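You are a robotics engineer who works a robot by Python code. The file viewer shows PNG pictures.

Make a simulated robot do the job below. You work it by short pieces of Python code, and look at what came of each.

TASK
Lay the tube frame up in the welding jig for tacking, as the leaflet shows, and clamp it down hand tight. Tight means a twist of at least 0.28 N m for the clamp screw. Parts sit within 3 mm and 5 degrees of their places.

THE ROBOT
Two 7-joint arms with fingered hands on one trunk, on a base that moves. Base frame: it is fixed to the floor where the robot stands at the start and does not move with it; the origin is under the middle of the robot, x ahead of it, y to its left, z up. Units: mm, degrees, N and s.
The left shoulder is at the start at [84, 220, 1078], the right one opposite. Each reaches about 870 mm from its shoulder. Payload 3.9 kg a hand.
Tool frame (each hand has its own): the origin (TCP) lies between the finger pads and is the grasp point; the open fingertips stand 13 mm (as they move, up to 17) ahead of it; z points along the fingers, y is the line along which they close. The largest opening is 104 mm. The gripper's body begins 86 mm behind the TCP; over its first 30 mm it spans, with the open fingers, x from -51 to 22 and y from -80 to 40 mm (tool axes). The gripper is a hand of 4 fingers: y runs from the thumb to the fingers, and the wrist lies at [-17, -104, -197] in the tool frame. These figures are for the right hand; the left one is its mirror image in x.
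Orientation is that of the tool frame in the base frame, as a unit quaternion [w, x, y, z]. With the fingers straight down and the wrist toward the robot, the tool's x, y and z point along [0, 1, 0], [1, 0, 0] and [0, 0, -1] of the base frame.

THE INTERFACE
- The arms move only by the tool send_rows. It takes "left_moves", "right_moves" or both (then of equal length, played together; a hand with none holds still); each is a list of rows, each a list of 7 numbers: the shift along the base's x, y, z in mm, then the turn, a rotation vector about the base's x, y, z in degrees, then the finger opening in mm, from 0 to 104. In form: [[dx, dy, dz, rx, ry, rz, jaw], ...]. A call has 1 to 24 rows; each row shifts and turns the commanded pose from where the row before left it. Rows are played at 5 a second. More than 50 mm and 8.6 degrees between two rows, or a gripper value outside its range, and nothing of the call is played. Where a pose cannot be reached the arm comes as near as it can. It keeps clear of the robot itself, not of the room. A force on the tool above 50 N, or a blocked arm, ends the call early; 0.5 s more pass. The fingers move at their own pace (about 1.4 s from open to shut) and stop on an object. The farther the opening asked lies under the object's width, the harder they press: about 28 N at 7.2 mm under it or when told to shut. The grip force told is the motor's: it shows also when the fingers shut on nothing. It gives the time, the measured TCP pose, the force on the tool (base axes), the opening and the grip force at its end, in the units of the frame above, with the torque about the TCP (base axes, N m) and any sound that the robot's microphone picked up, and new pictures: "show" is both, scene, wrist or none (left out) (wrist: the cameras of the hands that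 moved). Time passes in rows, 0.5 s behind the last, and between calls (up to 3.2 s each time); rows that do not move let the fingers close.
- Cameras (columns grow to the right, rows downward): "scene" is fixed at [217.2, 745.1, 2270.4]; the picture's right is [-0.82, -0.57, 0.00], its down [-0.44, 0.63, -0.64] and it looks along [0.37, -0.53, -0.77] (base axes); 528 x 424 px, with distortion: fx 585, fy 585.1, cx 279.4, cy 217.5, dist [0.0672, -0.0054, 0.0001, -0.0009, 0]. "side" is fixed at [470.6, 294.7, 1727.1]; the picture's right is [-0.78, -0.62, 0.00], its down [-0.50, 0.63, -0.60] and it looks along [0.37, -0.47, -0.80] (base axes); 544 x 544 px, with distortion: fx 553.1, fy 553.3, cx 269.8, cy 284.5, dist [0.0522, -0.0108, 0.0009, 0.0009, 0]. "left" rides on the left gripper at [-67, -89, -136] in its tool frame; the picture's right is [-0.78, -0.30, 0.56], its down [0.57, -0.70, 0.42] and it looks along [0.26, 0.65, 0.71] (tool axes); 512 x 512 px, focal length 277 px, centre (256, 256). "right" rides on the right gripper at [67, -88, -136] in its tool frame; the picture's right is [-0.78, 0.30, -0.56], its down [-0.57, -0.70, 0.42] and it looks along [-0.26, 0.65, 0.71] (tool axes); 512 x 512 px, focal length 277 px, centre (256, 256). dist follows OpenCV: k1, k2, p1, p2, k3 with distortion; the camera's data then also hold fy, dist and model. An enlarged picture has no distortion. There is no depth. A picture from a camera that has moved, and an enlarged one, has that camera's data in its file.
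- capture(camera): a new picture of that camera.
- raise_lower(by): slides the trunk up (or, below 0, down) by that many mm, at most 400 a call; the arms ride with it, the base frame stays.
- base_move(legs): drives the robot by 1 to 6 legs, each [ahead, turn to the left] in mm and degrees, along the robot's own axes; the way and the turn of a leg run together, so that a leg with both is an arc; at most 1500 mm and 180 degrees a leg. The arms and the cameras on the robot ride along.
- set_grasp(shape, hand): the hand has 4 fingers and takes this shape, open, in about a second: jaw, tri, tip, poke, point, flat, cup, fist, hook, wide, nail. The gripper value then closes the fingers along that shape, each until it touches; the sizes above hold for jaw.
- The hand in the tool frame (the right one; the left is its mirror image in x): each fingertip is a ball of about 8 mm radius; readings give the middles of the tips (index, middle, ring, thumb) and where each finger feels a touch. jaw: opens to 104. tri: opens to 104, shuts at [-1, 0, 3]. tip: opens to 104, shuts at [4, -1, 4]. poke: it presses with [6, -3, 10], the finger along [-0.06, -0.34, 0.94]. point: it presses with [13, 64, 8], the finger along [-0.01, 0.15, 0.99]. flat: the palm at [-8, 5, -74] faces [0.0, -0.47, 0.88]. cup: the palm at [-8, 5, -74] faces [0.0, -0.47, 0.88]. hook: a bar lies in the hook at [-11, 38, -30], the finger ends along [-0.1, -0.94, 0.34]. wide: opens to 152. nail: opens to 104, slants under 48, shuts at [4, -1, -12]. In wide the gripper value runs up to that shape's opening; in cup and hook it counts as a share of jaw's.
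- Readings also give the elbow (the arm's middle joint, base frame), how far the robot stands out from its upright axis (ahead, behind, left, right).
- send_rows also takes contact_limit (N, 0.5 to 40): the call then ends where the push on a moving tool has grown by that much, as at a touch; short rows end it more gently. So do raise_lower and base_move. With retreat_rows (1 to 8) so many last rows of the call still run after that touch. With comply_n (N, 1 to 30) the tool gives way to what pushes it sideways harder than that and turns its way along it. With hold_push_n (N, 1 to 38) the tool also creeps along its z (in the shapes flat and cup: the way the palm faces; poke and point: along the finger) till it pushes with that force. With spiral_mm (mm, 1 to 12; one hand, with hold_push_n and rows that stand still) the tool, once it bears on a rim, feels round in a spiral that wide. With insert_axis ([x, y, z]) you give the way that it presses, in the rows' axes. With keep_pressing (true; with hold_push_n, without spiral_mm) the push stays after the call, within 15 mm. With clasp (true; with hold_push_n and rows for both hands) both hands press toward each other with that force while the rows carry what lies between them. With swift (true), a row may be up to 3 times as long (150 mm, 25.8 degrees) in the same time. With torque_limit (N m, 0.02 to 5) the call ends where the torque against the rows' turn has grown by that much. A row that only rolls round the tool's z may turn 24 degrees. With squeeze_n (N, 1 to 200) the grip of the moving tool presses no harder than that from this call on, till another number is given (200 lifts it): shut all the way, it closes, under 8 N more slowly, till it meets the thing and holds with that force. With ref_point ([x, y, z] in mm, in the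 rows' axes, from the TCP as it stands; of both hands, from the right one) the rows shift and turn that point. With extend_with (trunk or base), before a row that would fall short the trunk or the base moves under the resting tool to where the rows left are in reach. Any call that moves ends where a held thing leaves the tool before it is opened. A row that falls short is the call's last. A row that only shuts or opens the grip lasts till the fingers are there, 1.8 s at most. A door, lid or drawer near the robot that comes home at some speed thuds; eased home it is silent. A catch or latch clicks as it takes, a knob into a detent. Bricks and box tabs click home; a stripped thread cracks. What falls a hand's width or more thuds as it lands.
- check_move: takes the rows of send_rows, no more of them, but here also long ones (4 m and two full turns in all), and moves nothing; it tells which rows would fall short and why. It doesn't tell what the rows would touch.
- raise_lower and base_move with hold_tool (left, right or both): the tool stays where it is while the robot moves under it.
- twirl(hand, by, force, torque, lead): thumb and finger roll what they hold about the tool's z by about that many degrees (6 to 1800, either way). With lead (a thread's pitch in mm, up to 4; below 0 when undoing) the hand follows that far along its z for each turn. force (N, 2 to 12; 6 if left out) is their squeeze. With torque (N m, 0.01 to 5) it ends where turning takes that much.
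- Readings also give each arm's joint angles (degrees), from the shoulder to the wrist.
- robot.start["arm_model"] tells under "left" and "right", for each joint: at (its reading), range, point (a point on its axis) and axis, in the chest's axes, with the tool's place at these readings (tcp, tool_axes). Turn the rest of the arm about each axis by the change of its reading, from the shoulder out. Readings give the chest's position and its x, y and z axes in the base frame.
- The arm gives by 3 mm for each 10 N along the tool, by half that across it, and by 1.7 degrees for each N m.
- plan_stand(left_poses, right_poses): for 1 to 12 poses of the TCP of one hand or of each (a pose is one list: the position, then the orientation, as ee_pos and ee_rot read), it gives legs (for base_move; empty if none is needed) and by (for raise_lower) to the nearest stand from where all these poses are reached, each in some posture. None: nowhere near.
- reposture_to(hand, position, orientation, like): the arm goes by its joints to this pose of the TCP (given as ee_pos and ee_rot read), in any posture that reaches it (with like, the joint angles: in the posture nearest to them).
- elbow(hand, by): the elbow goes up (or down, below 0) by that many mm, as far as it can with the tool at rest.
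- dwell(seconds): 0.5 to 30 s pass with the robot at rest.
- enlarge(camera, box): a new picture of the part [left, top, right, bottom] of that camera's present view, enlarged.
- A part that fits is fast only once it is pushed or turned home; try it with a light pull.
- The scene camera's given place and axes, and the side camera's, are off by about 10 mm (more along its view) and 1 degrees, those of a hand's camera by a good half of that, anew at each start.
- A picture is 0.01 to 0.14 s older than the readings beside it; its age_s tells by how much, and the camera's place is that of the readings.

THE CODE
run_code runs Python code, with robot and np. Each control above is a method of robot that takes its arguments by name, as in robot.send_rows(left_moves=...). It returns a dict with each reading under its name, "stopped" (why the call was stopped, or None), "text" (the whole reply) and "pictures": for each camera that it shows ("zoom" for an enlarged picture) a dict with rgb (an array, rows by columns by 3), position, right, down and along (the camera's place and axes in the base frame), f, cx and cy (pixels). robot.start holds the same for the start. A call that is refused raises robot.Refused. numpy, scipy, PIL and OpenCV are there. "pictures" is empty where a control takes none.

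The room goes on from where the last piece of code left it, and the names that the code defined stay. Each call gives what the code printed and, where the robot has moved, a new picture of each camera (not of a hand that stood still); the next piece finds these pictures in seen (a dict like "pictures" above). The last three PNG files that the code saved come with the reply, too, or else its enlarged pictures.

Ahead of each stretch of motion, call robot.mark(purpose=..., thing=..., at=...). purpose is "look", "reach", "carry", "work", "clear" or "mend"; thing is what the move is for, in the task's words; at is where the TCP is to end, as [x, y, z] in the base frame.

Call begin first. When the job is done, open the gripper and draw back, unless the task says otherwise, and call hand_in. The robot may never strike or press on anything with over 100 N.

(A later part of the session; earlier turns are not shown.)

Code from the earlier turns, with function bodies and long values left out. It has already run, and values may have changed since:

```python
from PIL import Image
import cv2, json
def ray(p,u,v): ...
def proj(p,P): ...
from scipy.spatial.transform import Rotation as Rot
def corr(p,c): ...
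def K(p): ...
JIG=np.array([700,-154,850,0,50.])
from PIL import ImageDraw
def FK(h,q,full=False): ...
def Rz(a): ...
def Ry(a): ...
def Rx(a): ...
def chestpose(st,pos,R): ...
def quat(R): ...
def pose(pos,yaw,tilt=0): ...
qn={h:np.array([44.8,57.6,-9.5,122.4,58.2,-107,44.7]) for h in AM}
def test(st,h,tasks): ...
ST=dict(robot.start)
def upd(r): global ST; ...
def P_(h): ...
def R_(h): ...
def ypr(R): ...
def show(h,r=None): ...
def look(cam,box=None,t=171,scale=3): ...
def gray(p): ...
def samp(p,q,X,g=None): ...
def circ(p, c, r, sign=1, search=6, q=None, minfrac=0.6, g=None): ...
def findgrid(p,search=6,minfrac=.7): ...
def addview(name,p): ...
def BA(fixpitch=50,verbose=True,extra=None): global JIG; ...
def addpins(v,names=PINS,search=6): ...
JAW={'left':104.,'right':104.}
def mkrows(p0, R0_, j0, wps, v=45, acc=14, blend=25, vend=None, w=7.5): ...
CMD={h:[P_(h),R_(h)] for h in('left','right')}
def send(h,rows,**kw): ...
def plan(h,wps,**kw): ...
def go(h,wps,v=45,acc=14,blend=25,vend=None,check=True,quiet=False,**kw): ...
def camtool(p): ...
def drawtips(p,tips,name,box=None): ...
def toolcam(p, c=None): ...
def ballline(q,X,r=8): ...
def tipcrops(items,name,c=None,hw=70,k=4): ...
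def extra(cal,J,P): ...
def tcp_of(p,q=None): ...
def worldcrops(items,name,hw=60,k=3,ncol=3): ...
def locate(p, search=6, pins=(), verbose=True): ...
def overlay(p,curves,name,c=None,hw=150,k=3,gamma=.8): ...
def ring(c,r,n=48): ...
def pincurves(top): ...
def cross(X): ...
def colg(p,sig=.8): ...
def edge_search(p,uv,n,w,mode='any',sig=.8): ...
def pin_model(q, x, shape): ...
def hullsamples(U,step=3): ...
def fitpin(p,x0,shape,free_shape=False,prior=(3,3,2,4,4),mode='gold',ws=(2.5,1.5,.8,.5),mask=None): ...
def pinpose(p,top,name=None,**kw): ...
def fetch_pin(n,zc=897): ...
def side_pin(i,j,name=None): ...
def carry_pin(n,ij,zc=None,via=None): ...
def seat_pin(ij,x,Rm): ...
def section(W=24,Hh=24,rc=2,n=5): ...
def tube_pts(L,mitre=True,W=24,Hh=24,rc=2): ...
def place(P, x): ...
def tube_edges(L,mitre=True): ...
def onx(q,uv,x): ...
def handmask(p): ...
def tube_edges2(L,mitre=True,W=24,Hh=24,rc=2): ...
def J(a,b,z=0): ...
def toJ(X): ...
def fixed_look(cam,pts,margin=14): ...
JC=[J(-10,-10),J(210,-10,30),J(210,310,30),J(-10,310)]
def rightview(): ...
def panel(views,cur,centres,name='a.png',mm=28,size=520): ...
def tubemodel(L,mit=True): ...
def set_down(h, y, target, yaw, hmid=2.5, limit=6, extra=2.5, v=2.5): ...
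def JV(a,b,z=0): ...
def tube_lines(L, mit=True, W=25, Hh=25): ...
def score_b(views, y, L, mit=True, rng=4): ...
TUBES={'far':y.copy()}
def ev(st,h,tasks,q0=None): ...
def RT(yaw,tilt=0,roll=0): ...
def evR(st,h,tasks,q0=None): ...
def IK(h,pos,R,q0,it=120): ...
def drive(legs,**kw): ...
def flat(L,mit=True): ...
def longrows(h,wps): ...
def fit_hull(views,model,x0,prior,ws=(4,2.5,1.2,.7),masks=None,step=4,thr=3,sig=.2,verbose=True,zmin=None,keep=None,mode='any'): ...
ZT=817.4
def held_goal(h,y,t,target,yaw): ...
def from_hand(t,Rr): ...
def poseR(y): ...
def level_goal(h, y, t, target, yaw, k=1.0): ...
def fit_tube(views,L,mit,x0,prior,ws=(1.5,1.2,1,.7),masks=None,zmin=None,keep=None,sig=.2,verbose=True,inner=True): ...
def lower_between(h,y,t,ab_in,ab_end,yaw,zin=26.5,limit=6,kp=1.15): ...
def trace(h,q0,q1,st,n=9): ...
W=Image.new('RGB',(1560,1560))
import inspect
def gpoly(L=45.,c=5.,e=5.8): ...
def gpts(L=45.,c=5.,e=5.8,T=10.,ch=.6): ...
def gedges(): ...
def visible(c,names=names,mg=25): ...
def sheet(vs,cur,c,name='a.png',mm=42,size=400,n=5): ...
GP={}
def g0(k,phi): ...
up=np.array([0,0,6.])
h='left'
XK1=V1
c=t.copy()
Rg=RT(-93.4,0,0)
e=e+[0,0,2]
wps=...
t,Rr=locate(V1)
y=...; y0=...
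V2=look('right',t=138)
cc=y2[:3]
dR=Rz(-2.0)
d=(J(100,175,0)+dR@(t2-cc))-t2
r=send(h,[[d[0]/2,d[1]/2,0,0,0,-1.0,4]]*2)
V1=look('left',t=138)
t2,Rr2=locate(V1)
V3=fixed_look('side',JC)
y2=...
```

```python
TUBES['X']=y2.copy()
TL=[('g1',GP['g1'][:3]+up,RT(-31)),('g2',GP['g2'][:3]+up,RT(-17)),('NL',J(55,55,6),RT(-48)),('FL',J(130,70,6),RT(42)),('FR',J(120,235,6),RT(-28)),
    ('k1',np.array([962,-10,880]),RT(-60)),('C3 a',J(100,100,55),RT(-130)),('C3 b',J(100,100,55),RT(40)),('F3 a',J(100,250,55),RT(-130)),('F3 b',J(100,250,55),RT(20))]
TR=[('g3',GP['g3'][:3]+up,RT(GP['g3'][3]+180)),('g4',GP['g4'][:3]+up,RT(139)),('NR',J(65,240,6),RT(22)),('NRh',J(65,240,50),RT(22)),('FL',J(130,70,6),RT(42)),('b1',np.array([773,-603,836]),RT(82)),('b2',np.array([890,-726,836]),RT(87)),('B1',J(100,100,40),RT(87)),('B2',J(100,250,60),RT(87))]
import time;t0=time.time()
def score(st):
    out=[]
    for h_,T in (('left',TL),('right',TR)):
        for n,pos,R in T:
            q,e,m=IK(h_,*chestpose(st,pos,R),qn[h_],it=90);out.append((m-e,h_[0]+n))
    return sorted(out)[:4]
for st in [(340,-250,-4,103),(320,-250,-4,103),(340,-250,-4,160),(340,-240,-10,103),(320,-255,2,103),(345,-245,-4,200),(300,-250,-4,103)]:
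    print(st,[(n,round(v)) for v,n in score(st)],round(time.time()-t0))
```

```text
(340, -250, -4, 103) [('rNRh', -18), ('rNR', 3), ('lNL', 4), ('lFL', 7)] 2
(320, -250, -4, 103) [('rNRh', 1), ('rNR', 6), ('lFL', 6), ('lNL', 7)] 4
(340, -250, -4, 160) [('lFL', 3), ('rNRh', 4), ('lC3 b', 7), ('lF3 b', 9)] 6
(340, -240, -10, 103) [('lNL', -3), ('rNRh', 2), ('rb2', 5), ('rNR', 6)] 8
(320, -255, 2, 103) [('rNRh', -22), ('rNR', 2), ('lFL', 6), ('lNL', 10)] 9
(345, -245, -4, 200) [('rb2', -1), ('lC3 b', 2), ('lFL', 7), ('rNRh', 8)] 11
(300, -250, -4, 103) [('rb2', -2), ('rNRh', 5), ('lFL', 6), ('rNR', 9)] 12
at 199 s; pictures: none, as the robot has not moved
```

```python
for st in [(315,-252,-4,103),(318,-252,-6,103)]:
    print('==',st);evR(st,'left',TL);evR(st,'right',TR)
print(ST['right_elbow'],ST['left_elbow'],ST['chest position'])
```

```text
== (315, -252, -4, 103)
g1 left e 0 m 14 [-26  49   9 130  57 -61 -12] elbow [ 325.  188. 1000.] wrist(chest) [ 331.  424. -154.]
g2 left e 0 m 59 [ 37  41 -36  81  42 -56  20] elbow [ 604.  109. 1015.] wrist(chest) [ 601.  284. -154.]
NL left e 0 m 7 [ 11  47 -41 137  32 -70  20] elbow [491. 155. 972.] wrist(chest) [ 367.  158. -122.]
FL left e 0 m 17 [ 78  42 -96 117  52 -98 143] elbow [ 696.   47. 1162.] wrist(chest) [ 421.   -4. -122.]
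FR left e 0 m 35 [ 52  26 -73 109  23 -76  67] elbow [ 654.   14. 1023.] wrist(chest) [ 409.  -48. -122.]
k1 left e 0 m 45 [ 33  54 -23  88  82 -70 -36] elbow [ 580.  163. 1049.] wrist(chest) [584. 383. -97.]
C3 a left e 0 m 34 [ 58  46 -54 103 107 -81 -64] elbow [ 661.   96. 1098.] wrist(chest) [551. 104. -73.]
C3 b left e 0 m 20 [  95   40 -101  124   66  -94  150] elbow [ 702.   13. 1240.] wrist(chest) [390. -31. -73.]
F3 a left e 0 m 38 [ 67  23 -59  86 100 -77 -57] elbow [ 693.  -28. 1092.] wrist(chest) [553. -46. -73.]
F3 b left e 0 m 25 [ 97  18 -97 106  63 -90 135] elbow [ 705.  -95. 1220.] wrist(chest) [ 376. -148.  -73.]
g3 right e 0 m 40 [ -7  64   5 102  97 -75 -63] elbow [ 355. -741. 1049.] wrist(chest) [ 424. -522. -153.]
g4 right e 0 m 23 [  20   89  -39  105  115  -92 -126] elbow [ 415. -767. 1163.] wrist(chest) [ 455. -466. -154.]
NR right e 0 m 7 [  7  48 -39 137  21 -73  35] elbow [ 413. -683.  971.] wrist(chest) [ 357. -172. -122.]
NRh right e 0 m 3 [ 10  46 -34 141  26 -81  35] elbow [ 427. -679.  971.] wrist(chest) [ 357. -172.  -78.]
FL right e 0 m 31 [ 40  32 -59 113  33 -67  31] elbow [ 571. -602.  995.] wrist(chest) [ 445.  -27. -122.]
b1 right e 0 m 38 [ 12  66 -15 104 101 -77 -67] elbow [ 425. -742. 1060.] wrist(chest) [ 491. -424. -141.]
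b2 right e 0 m 13 [  58   47  -35   28   98  -95 -105] elbow [ 607. -652. 1111.] wrist(chest) [ 625. -537. -141.]
B1 right e 0 m 31 [ 46  40 -50 113  77 -69 -23] elbow [ 584. -633. 1037.] wrist(chest) [495. -75. -88.]
B2 right e 0 m 24 [ 33  59 -33 120  93 -74 -38] elbow [ 509. -713. 1062.] wrist(chest) [ 497. -225.  -68.]
== (318, -252, -6, 103)
g1 left e 0 m 13 [-28  42  14 131  56 -66 -16] elbow [325. 166. 983.] wrist(chest) [ 313.  435. -154.]
g2 left e 0 m 58 [ 33  44 -34  84  42 -57  21] elbow [ 606.  113. 1012.] wrist(chest) [ 588.  305. -154.]
NL left e 0 m 6 [  7  47 -38 138  30 -71  19] elbow [489. 153. 968.] wrist(chest) [ 359.  171. -122.]
FL left e 0 m 17 [ 78  44 -96 120  52 -98 144] elbow [ 705.   47. 1163.] wrist(chest) [ 418.   10. -122.]
FR left e 0 m 33 [ 51  29 -72 111  22 -77  68] elbow [ 662.   15. 1021.] wrist(chest) [ 408.  -34. -122.]
k1 left e 0 m 45 [ 29  56 -20  91  83 -70 -35] elbow [ 581.  166. 1048.] wrist(chest) [567. 402. -97.]
C3 a left e 0 m 35 [ 55  49 -52 106 106 -80 -63] elbow [ 666.   99. 1096.] wrist(chest) [544. 123. -73.]
C3 b left e 0 m 18 [  95   43 -101  126   66  -95  151] elbow [ 711.   13. 1240.] wrist(chest) [387. -18. -73.]
F3 a left e 0 m 38 [ 65  26 -58  90  99 -77 -55] elbow [ 702.  -23. 1088.] wrist(chest) [551. -27. -73.]
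F3 b left e 0 m 24 [ 97  21 -98 108  63 -91 137] elbow [ 715.  -97. 1223.] wrist(chest) [ 378. -135.  -73.]
g3 right e 0 m 40 [ -3  64   1 102  97 -75 -63] elbow [ 355. -743. 1049.] wrist(chest) [ 439. -507. -153.]
g4 right e 0 m 23 [  26   87  -44  105  115  -92 -125] elbow [ 414. -769. 1161.] wrist(chest) [ 468. -450. -154.]
NR right e 0 m 8 [ 10  47 -41 136  21 -73  36] elbow [ 414. -685.  972.] wrist(chest) [ 359. -160. -122.]
NRh right e 0 m 4 [ 13  47 -37 140  26 -80  35] elbow [ 429. -683.  974.] wrist(chest) [ 359. -160.  -78.]
FL right e 0 m 32 [ 42  30 -60 112  34 -67  31] elbow [ 569. -601.  996.] wrist(chest) [ 443.  -12. -122.]
b1 right e 0 m 38 [ 16  65 -19 103 100 -77 -67] elbow [ 425. -742. 1059.] wrist(chest) [ 502. -406. -141.]
b2 right e 1 m 6 [  62   42  -31   21   91  -96 -108] elbow [ 617. -638. 1117.] wrist(chest) [ 640. -514. -141.]
B1 right e 0 m 32 [ 48  38 -52 112  77 -68 -23] elbow [ 583. -632. 1038.] wrist(chest) [494. -58. -88.]
B2 right e 0 m 25 [ 36  57 -35 119  92 -74 -39] elbow [ 509. -713. 1062.] wrist(chest) [ 501. -208.  -68.]
[601.0, -706.2, 1313.6] [741.2, 104.3, 1114.0] [432.9, -246.0, 1175.5]
at 199 s; pictures: none, as the robot has not moved
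```

```python
h='left'
robot.mark(purpose='clear',thing='cross tube',at=[860,-130,935])
c=CMD[h][0].copy();R0_=CMD[h][1].copy()
r=send(h,[[0,0,0,0,0,0,35]]);show(h,r)
r=go(h,[(c+[0,0,22],R0_,35),(c+[3,12,52],R0_,45),(np.array([860,-130,935.]),RT(-70),80)],blend=15)
robot.mark(purpose='reach',thing='gussets',at=[755,80,823])
r=drive([[-120,-11.7]])
print(P_('left'),ypr(R_('left')),P_('right'),ypr(R_('right')))
r=upd(robot.set_grasp(shape='nail',hand='left'));JAW['left']=104;show('left',r)
```

```text
t=200.7 left pos [ 820.3 -332.8  869.3] ypr [-96.19  -0.22   0.24] F [-0.6, 0.5, -0.3] T [-0.02, -0.02, 0.0] gap 35.9 grip 0.1 stop None
    left_mean force: [0.23, 0.21, 0.3]
    left_fingertips: [[-9.1, 24.8, 3.6], [11.3, 25.3, 3.4], [29.3, -7.0, -55.2], [-1.2, -25.8, 3.2]]
    left_joint angles: [69.5, 34.0, -80.0, 116.3, 78.8, -48.1, -11.5]
    left joints allow a turn about the tool's z of: [170.0, -160.0]
t=202.9 left pos [ 858.2 -129.3  935.1] ypr [-70.55   0.07   0.25] F [0.1, 0.4, -0.3] T [0.0, 0.03, 0.0] gap 80.4 grip 0.1 stop None
    left_fingertips: [[-11.3, 48.3, 4.3], [10.7, 47.9, 4.1], [30.4, -7.1, -53.7], [-0.1, -49.4, 3.5]]
    left_joint angles: [61.8, 73.6, -67.3, 134.5, 86.6, -46.2, -6.5]
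    left joints allow a turn about the tool's z of: [190.0, -150.0]
base [309.7, -250.1, -3.3] [313.9, -253.4, 1177.0] None
[ 753.  -224.7  936.5] [-81.86129331   0.10611533   0.12237056] [ 701.9 -694.6  925.1] [63.98496526  0.11169021 -0.02580116]
t=205.6 left pos [ 752.1 -224.2  936.2] ypr [-81.98   0.1    0.24] F [-0.4, -0.3, 0.0] T [0.03, -0.02, -0.01] gap 96.7 grip 0.1 stop None
    left_fingertips: [[-12.1, 58.4, 3.1], [10.8, -3.3, -45.3], [30.4, -7.1, -53.7], [-0.1, -59.5, 1.3]]
    left_joint angles: [61.8, 73.5, -67.4, 134.4, 86.6, -46.3, -6.6]
at 206 s; pictures: scene, right, left, side
```

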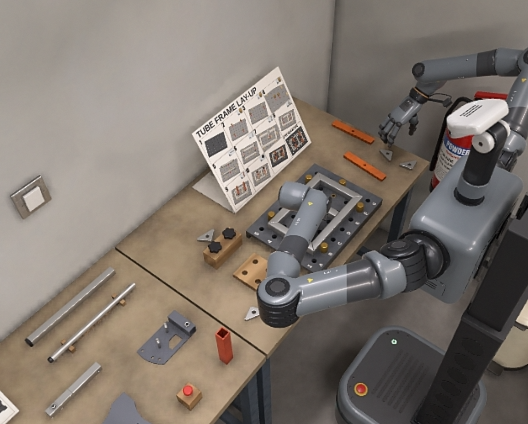

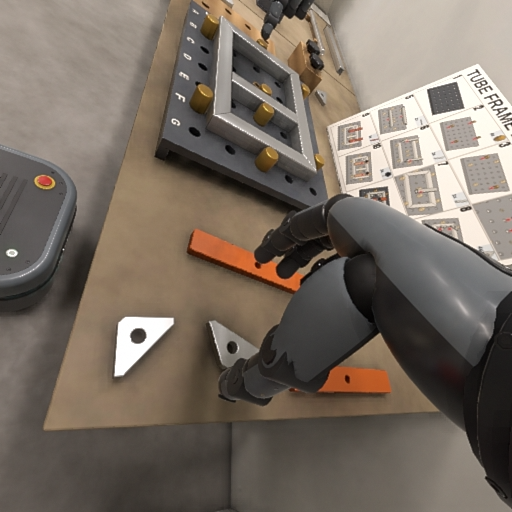

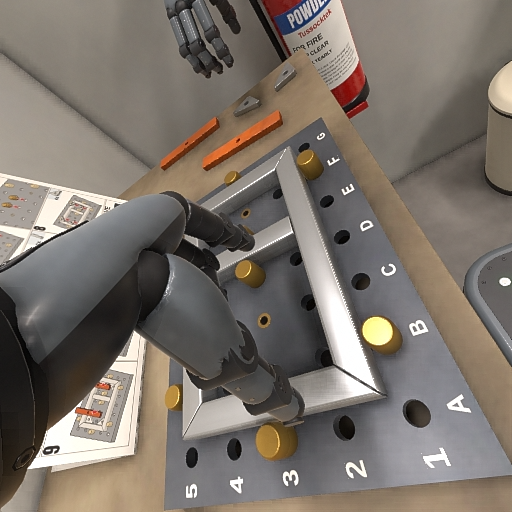

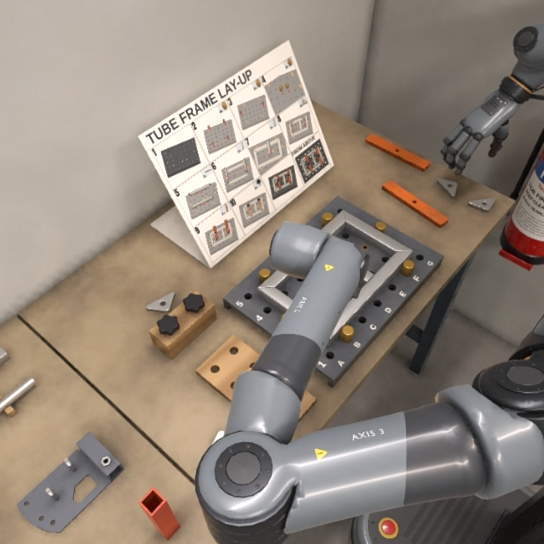

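```python
LW=look('left',t=138);t,Rr=locate(LW,search=10)
RW2=look('right',t=138);tr,Rrr=locate(RW2,search=10)
print(t-P_('left'),tr-P_('right'))
CMD['left']=[t.copy(),Rr.copy()];CMD['right']=[tr.copy(),Rrr.copy()]
TUBES['X']=fit_tube([LW,RW2],124,False,TUBES['X'],[1,1,.3,1.5,.3,.3],ws=(1.5,1,.7),keep=lambda X:X[:,2]>JIG[2]+18)
h='left'
g=GP['g1']
robot.mark(purpose='reach',thing='gusset 1',at=[755,80,823])
e=np.r_[g[:2],ZT+40]
wps=[(np.array([758,-60,925.]),RT(-55),60),(e+[0,-12,28],RT(-36),43),(e,RT(-36),43)]
r=go(h,wps)
V1=look('left',t=138);t,Rr=locate(V1)
SG=fixed_look('side',[[680,150,817],[830,150,817],[830,10,900],[680,10,900]])
Image.fromarray(V1['rgb']).save('a.png');Image.fromarray(SG['rgb']).save('b.png')
```

```text
located: n 10 rms px 0.09 own [-0.12 -0.05 -0.04 -0.39  1.3  -0.25] sd [0.29 0.21 0.09] tcp [ 754.35 -225.25  934.04] ypr [-82.14  -0.     0.24] tcp-cmd [-0.45  0.15 -2.36]
located: n 7 rms px 0.08 own [ 0.03  0.01 -0.07  0.48  1.33 -0.54] sd [0.43 0.34 0.41] tcp [ 703.7  -695.63  925.31] ypr [63.94 -0.08 -0.08] tcp-cmd [-0.1  -1.63  1.81]
[ 2.24927505 -1.04655865 -2.15780432] [ 2.19760581 -0.72597709 -1.09313985]
tube J [ 99.73 175.11  -0.01] yaw 89.4 roll,pitch [-0.02 -0.2 ] sd [0.15 0.26 0.12 0.34 0.3  0.15] inl [(43, 44), (65, 76)] cost 6.3
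t=216.3 left pos [754.1  81.9 860.4] ypr [-35.9    0.1    0.05] F [-0.6, 0.8, -0.1] T [0.02, -0.02, 0.02] gap 42.7 grip 0.2 stop None
    left_fingertips: [[-9.6, 27.6, -11.8], [11.4, -4.1, -46.1], [30.4, -7.1, -53.7], [-0.1, -30.0, -13.7]]
    left_joint angles: [36.6, 115.3, -73.7, 134.1, 81.7, -12.0, 2.8]
    left joints allow a turn about the tool's z of: [0.0, 0.0]
located: n 4 rms px 0.08 own [-0.02  0.05 -0.03  0.35 -0.73 -0.59] sd [0.48 0.38 0.28] tcp [755.35  81.15 857.69] ypr [-35.83   0.05   0.02] tcp-cmd [-0.14  1.02  0.29]
at 216 s; pictures: scene, left, side, a.png, b.png
```

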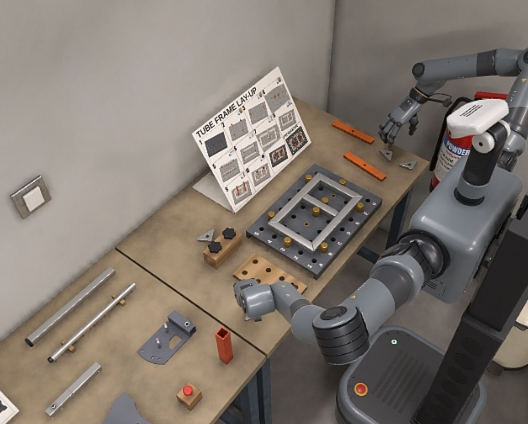

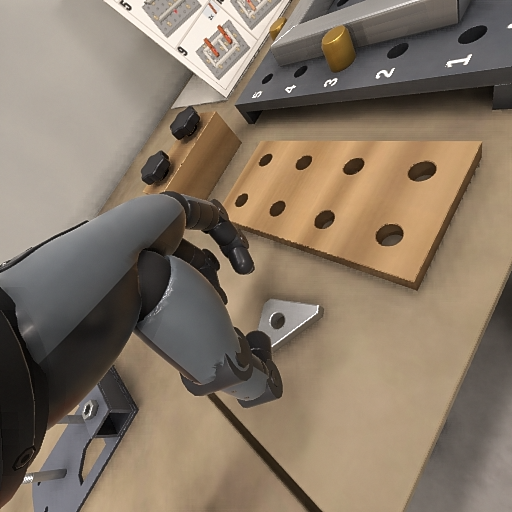

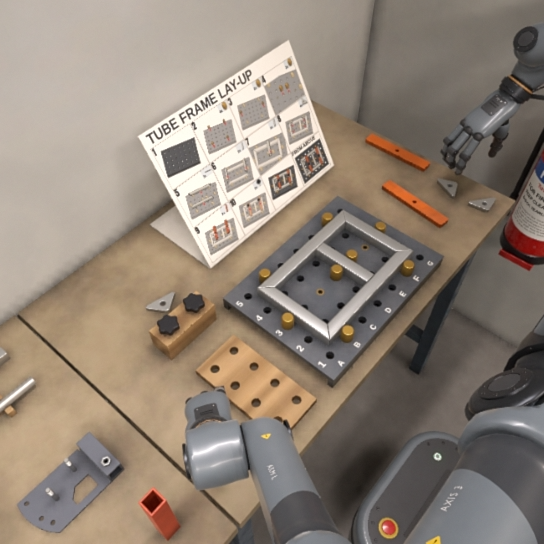

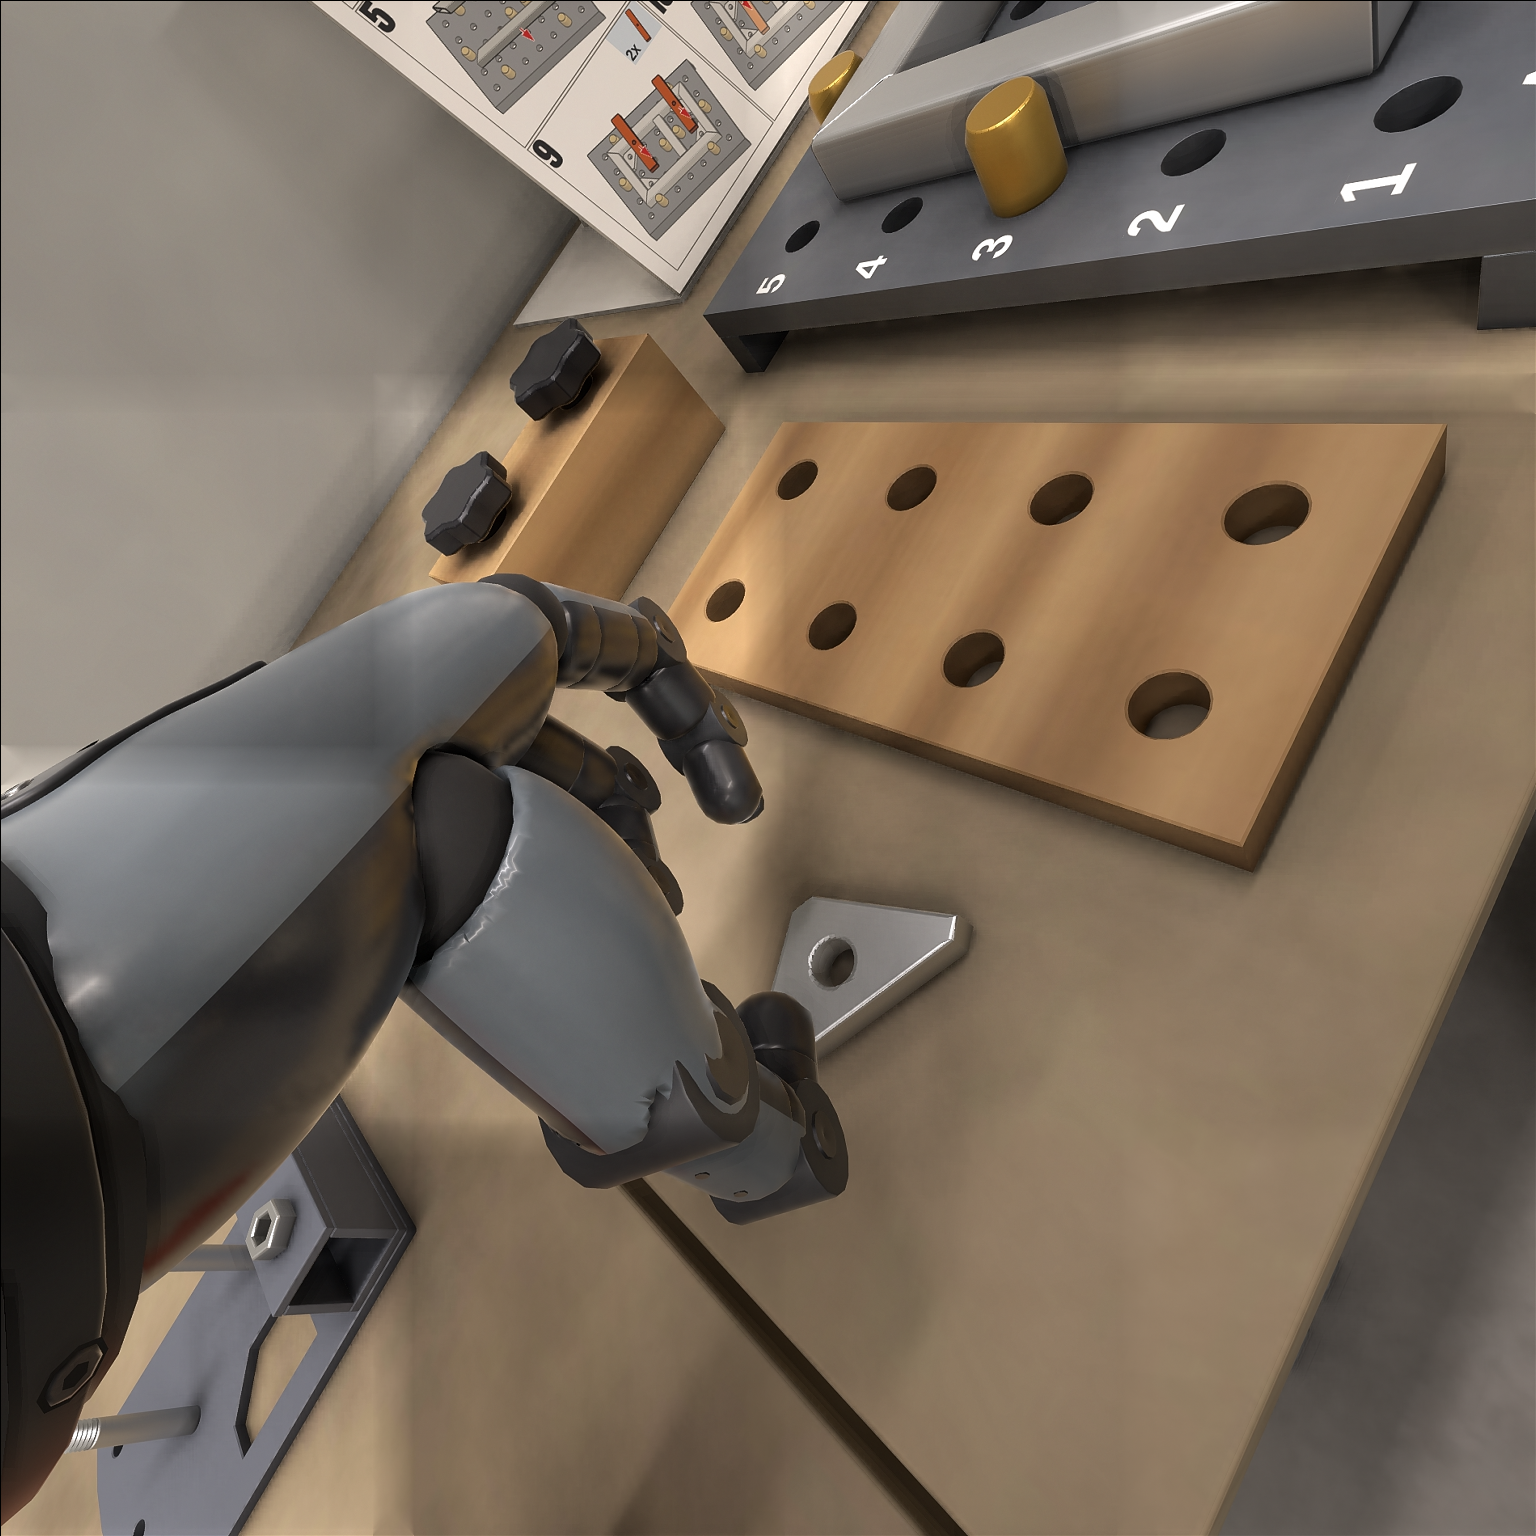

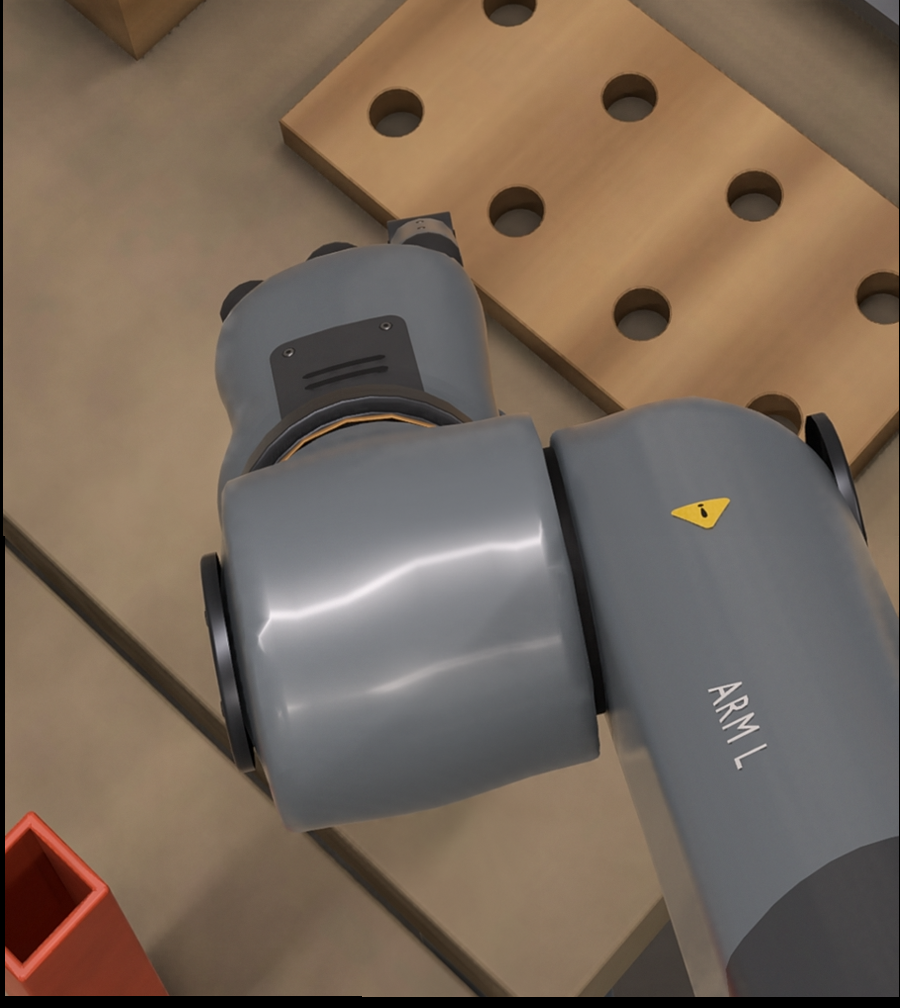

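```python
NV=V1
def onx(p,uv,x):
    q=toolcam(p);d=ray(q,np.array(uv,float)) 
    d=d[1] if isinstance(d,tuple) else d
    s=(x-q['position'][0])/d[0];return (q['position']+s*d).round(1)
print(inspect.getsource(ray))
print('nail idx DIP',onx(NV,(727,716),-19),'PIP',onx(NV,(665,628),-19.5),'thumb IP',onx(NV,(825,1135),-11),'nail idx',onx(NV,(762,806),-12))
print('tri idx DIP',onx(XK1,(752,745),-18),'PIP',onx(XK1,(688,680),-19),'thumb IP',onx(XK1,(815,1047),-11))
def toolortho(p,x,name=None):
    q=toolcam(p);s=6;ys=np.arange(-80,80,1/s);zs=np.arange(-70,30,1/s);Y,Z=np.meshgrid(ys,zs)
    uv=proj(q,np.stack([np.full_like(Y,x),Y,Z],-1)).astype(np.float32)
    im=Image.fromarray((255*(cv2.remap(p['rgb'],uv[...,0],uv[...,1],cv2.INTER_CUBIC)/255.)**.6).astype(np.uint8));d=ImageDraw.Draw(im)
    for yy in range(-80,80,10):
        d.text(((yy+80)*s,2),str(yy),fill=(0,255,255))
        for zz in range(-70,30,10):
            u,v=(yy+80)*s,(zz+70)*s;d.line([u-3,v,u+3,v],fill=(0,255,255));d.line([u,v-3,u,v+3],fill=(0,255,255));d.text((2,v),str(zz),fill=(0,255,255))
    return im
W=Image.new('RGB',(1920,1200))
for i,p in enumerate([NV,XK1]):
    for j,x in enumerate([-19,-11]): W.paste(toolortho(p,x),(960*j,600*i))
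W.save('a.png')
print(ST['left_elbow'])
```

```text
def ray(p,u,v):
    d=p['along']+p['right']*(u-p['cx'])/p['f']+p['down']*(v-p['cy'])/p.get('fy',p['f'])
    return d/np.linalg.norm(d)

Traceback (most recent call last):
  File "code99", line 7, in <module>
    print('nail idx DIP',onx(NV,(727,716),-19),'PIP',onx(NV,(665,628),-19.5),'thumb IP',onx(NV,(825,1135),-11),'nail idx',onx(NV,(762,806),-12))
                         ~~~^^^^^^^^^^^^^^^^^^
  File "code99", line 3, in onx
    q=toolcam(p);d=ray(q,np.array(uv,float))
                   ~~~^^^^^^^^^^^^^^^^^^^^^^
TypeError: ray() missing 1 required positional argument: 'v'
at 216 s; pictures: none, as the robot has not moved
```

```python
def onx(p,uv,x):
    q=toolcam(p);d=ray(q,*uv);s=(x-q['position'][0])/d[0];return (q['position']+s*d).round(1)
print('nail idx DIP',onx(NV,(727,716),-19),'PIP',onx(NV,(665,628),-19.5),'thumb IP',onx(NV,(825,1135),-11),'nail idx',onx(NV,(762,806),-12))
print('tri idx DIP',onx(XK1,(752,745),-18),'PIP',onx(XK1,(688,680),-19),'thumb IP',onx(XK1,(815,1047),-11))
def toolortho(p,x,name=None):
    q=toolcam(p);s=6;ys=np.arange(-80,80,1/s);zs=np.arange(-70,30,1/s);Y,Z=np.meshgrid(ys,zs)
    uv=proj(q,np.stack([np.full_like(Y,x),Y,Z],-1)).astype(np.float32)
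    im=Image.fromarray((255*(cv2.remap(p['rgb'],uv[...,0],uv[...,1],cv2.INTER_CUBIC)/255.)**.6).astype(np.uint8));d=ImageDraw.Draw(im)
    for yy in range(-80,80,10):
        d.text(((yy+80)*s,2),str(yy),fill=(0,255,255))
        for zz in range(-70,30,10):
            u,v=(yy+80)*s,(zz+70)*s;d.line([u-3,v,u+3,v],fill=(0,255,255));d.line([u,v-3,u,v+3],fill=(0,255,255));d.text((2,v),str(zz),fill=(0,255,255))
    return im
W=Image.new('RGB',(1920,1200))
for i,p in enumerate([NV,XK1]):
    for j,x in enumerate([-19,-11]): W.paste(toolortho(p,x),(960*j,600*i))
W.save('a.png')
print(ST['left_elbow'])
# the left fingers as the right camera sees them
VR=look('right',t=138);locate(VR);q=K(VR);uv=proj(q,t+[0,0,20]);print(uv/3)
u,v=(uv/3).round().astype(int);z=robot.enlarge(camera='right',box=[max(u-45,0),max(v-45,0),max(u-45,0)+90,max(v-45,0)+90])
Image.fromarray(z['pictures']['zoom']['rgb']).resize((900,900),Image.BICUBIC).save('b.png')
```

```text
nail idx DIP [-19.  41. -17.] PIP [-19.5  59.6 -33.7] thumb IP [-11.  -54.5 -24.1] nail idx [-12.   26.8  -0.2]
tri idx DIP [-18.   38.8  -6.5] PIP [-19.   43.5 -30.6] thumb IP [-11.  -38.2 -16.5]
[420.1, 235.9, 1280.9]
located: n 7 rms px 0.08 own [ 0.03  0.01 -0.07  0.48  1.21 -0.5 ] sd [0.43 0.34 0.41] tcp [ 703.54 -695.64  925.44] ypr [63.93 -0.07 -0.1 ] tcp-cmd [-0.16 -0.02  0.14]
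[238.36841444 -27.42310507]
at 216 s; pictures: a.png, b.png
```

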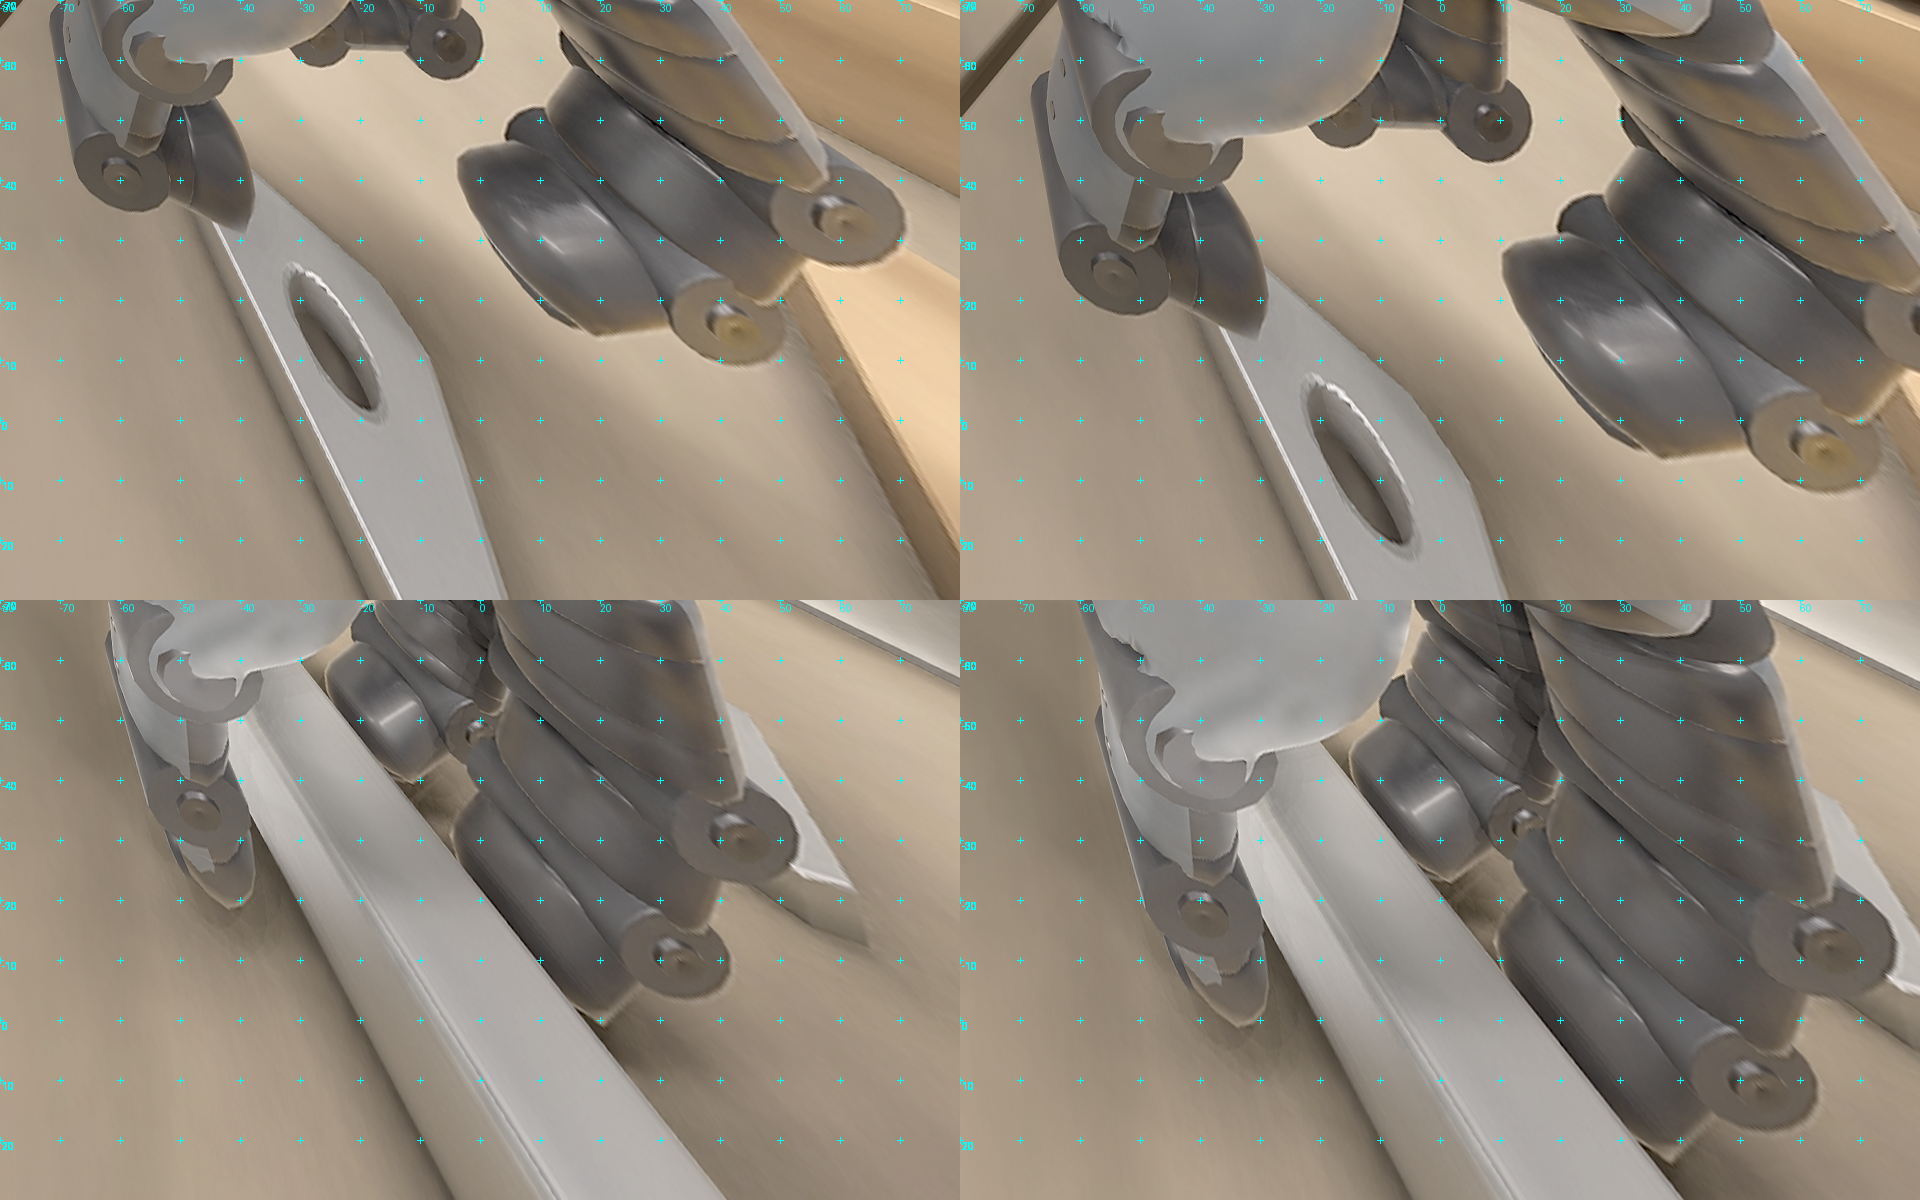

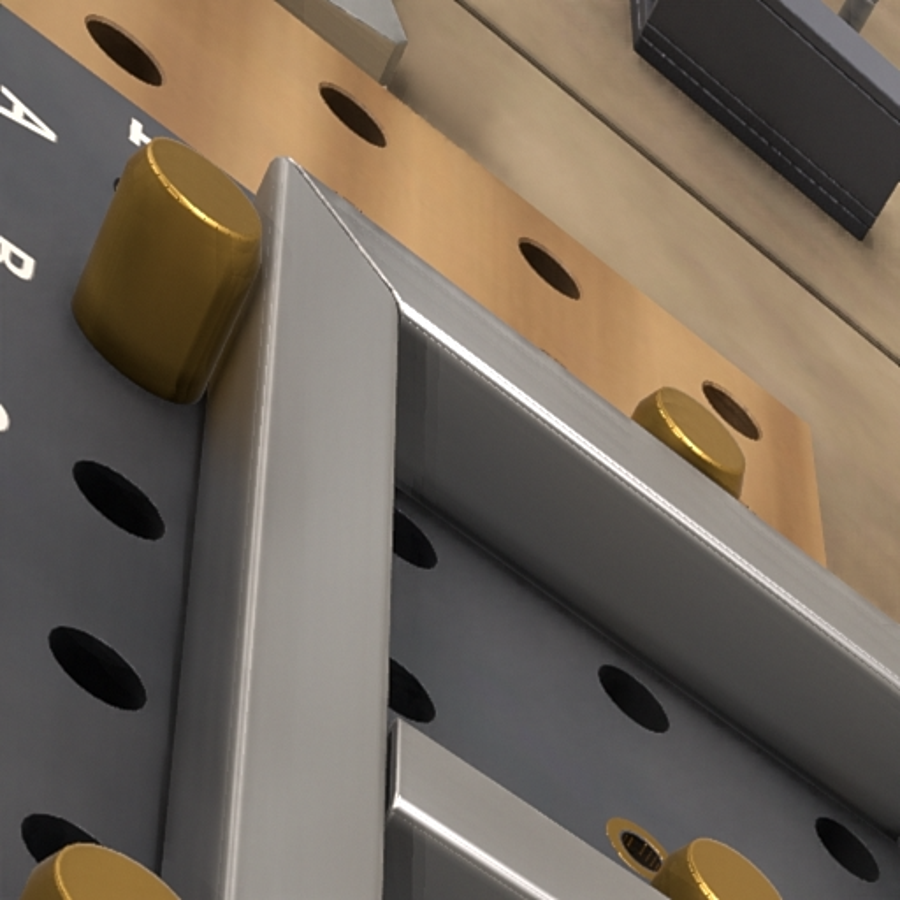

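```python
h='left'
r=upd(robot.set_grasp(shape='tip',hand='left'));JAW[h]=104;show(h,r)
r=upd(robot.elbow(hand='left',by=-220));show(h,r);print(ST['left_elbow'])
def pinchpose(h,c,phi,tilt,ti,tt,idx_apex):
    # TCP pose that puts the line thumb->index along phi (or against it) with its middle over c
    ti,tt=np.array(ti,float),np.array(tt,float);d=ti-tt;skew=np.degrees(np.arctan2(d[0],d[1]))
    yaw=(phi if idx_apex else phi+180)-skew;yaw=(yaw+180)%360-180
    R=RT(yaw,tilt);m=R@((ti+tt)/2);return np.r_[c[0]-m[0],c[1]-m[1]],R
print(RT(0,-4.5)@np.array([0,25,0]))
xy,Rg=pinchpose(h,g,g[3],-4.5,[-8,26,4.5],[-.5,-26,3],True);print(xy,ypr(Rg))
r=go(h,[(np.r_[xy,ZT+36],Rg,70),(np.r_[xy,ZT+31],Rg,41)],v=4,acc=3,blend=2)
r=send(h,[[0,0,0,0,0,0,41]]);show(h,r)
V1=look('left',t=138);t,Rr=locate(V1)
SG=fixed_look('side',[[680,150,817],[830,150,817],[830,10,900],[680,10,900]])
Image.fromarray(V1['rgb']).save('a.png');Image.fromarray(SG['rgb']).save('b.png')
```

```text
t=217.2 left pos [754.4  82.1 860.2] ypr [-35.9    0.1    0.05] F [-0.1, 0.3, 0.6] T [0.0, -0.02, 0.03] gap 91.6 grip 0.3 stop None
    left_fingertips: [[-12.4, 57.8, 3.1], [11.4, -4.1, -46.1], [30.4, -7.1, -53.7], [-0.4, -59.0, 1.1]]
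    left_joint angles: [36.6, 115.3, -73.7, 134.1, 81.7, -12.1, 2.8]
t=219.4 left pos [754.3  82.1 860.2] ypr [-35.9    0.1    0.05] F [0.1, -0.6, -0.2] T [0.0, 0.01, 0.01] gap 91.8 grip 0.0 stop None
    left_fingertips: [[-12.4, 57.8, 3.1], [11.4, -4.1, -46.1], [30.4, -7.1, -53.7], [-0.3, -59.5, 1.2]]
    left_joint angles: [105.7, 118.0, -142.2, 132.9, 78.4, -19.3, -2.1]
    left hand out of reach, approached as far as the arm can: row 1
[399.4, 243.5, 1250.9]
[24.92293334  0.         -1.96147739]
[757.40717709  83.93109149] [-22.68447678   4.5          0.        ]
t=221.0 left pos [755.9  85.4 849.4] ypr [-22.52   4.74   0.13] F [-0.6, -0.2, -0.6] T [0.02, -0.02, -0.03] gap 47.0 grip 6.2 stop None
    left_fingertips: [[-8.7, 27.6, 3.9], [10.8, -2.9, -45.9], [29.7, -7.0, -55.4], [-0.5, -33.3, 2.7]]
    left_joint angles: [103.2, 113.8, -146.2, 132.4, 45.7, -20.4, 39.7]
    left joints allow a turn about the tool's z of: [0.0, -130.0]
t=221.6 left pos [756.2  85.8 849.6] ypr [-22.52   4.74   0.13] F [0.0, 0.1, 0.3] T [-0.01, 0.04, 0.05] gap 38.9 grip 0.1 stop None
    left_mean force: [-0.25, -0.2, -0.09]
    left_fingertips: [[-8.2, 26.8, 5.3], [10.9, -3.4, -46.6], [29.2, -6.4, -54.1], [-0.1, -29.4, 3.1]]
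    left_joint angles: [103.2, 113.8, -146.1, 132.4, 46.0, -20.4, 39.4]
    left joints allow a turn about the tool's z of: [0.0, 0.0]
located: n 3 rms px 0.05 own [-0.02  0.04 -0.01  0.88 -0.39 -0.59] sd [0.49 0.35 0.31] tcp [758.01  84.97 848.37] ypr [-22.65   4.66   0.07] tcp-cmd [ 0.61  1.04 -0.03]
at 222 s; pictures: scene, left, side, a.png, b.png
```

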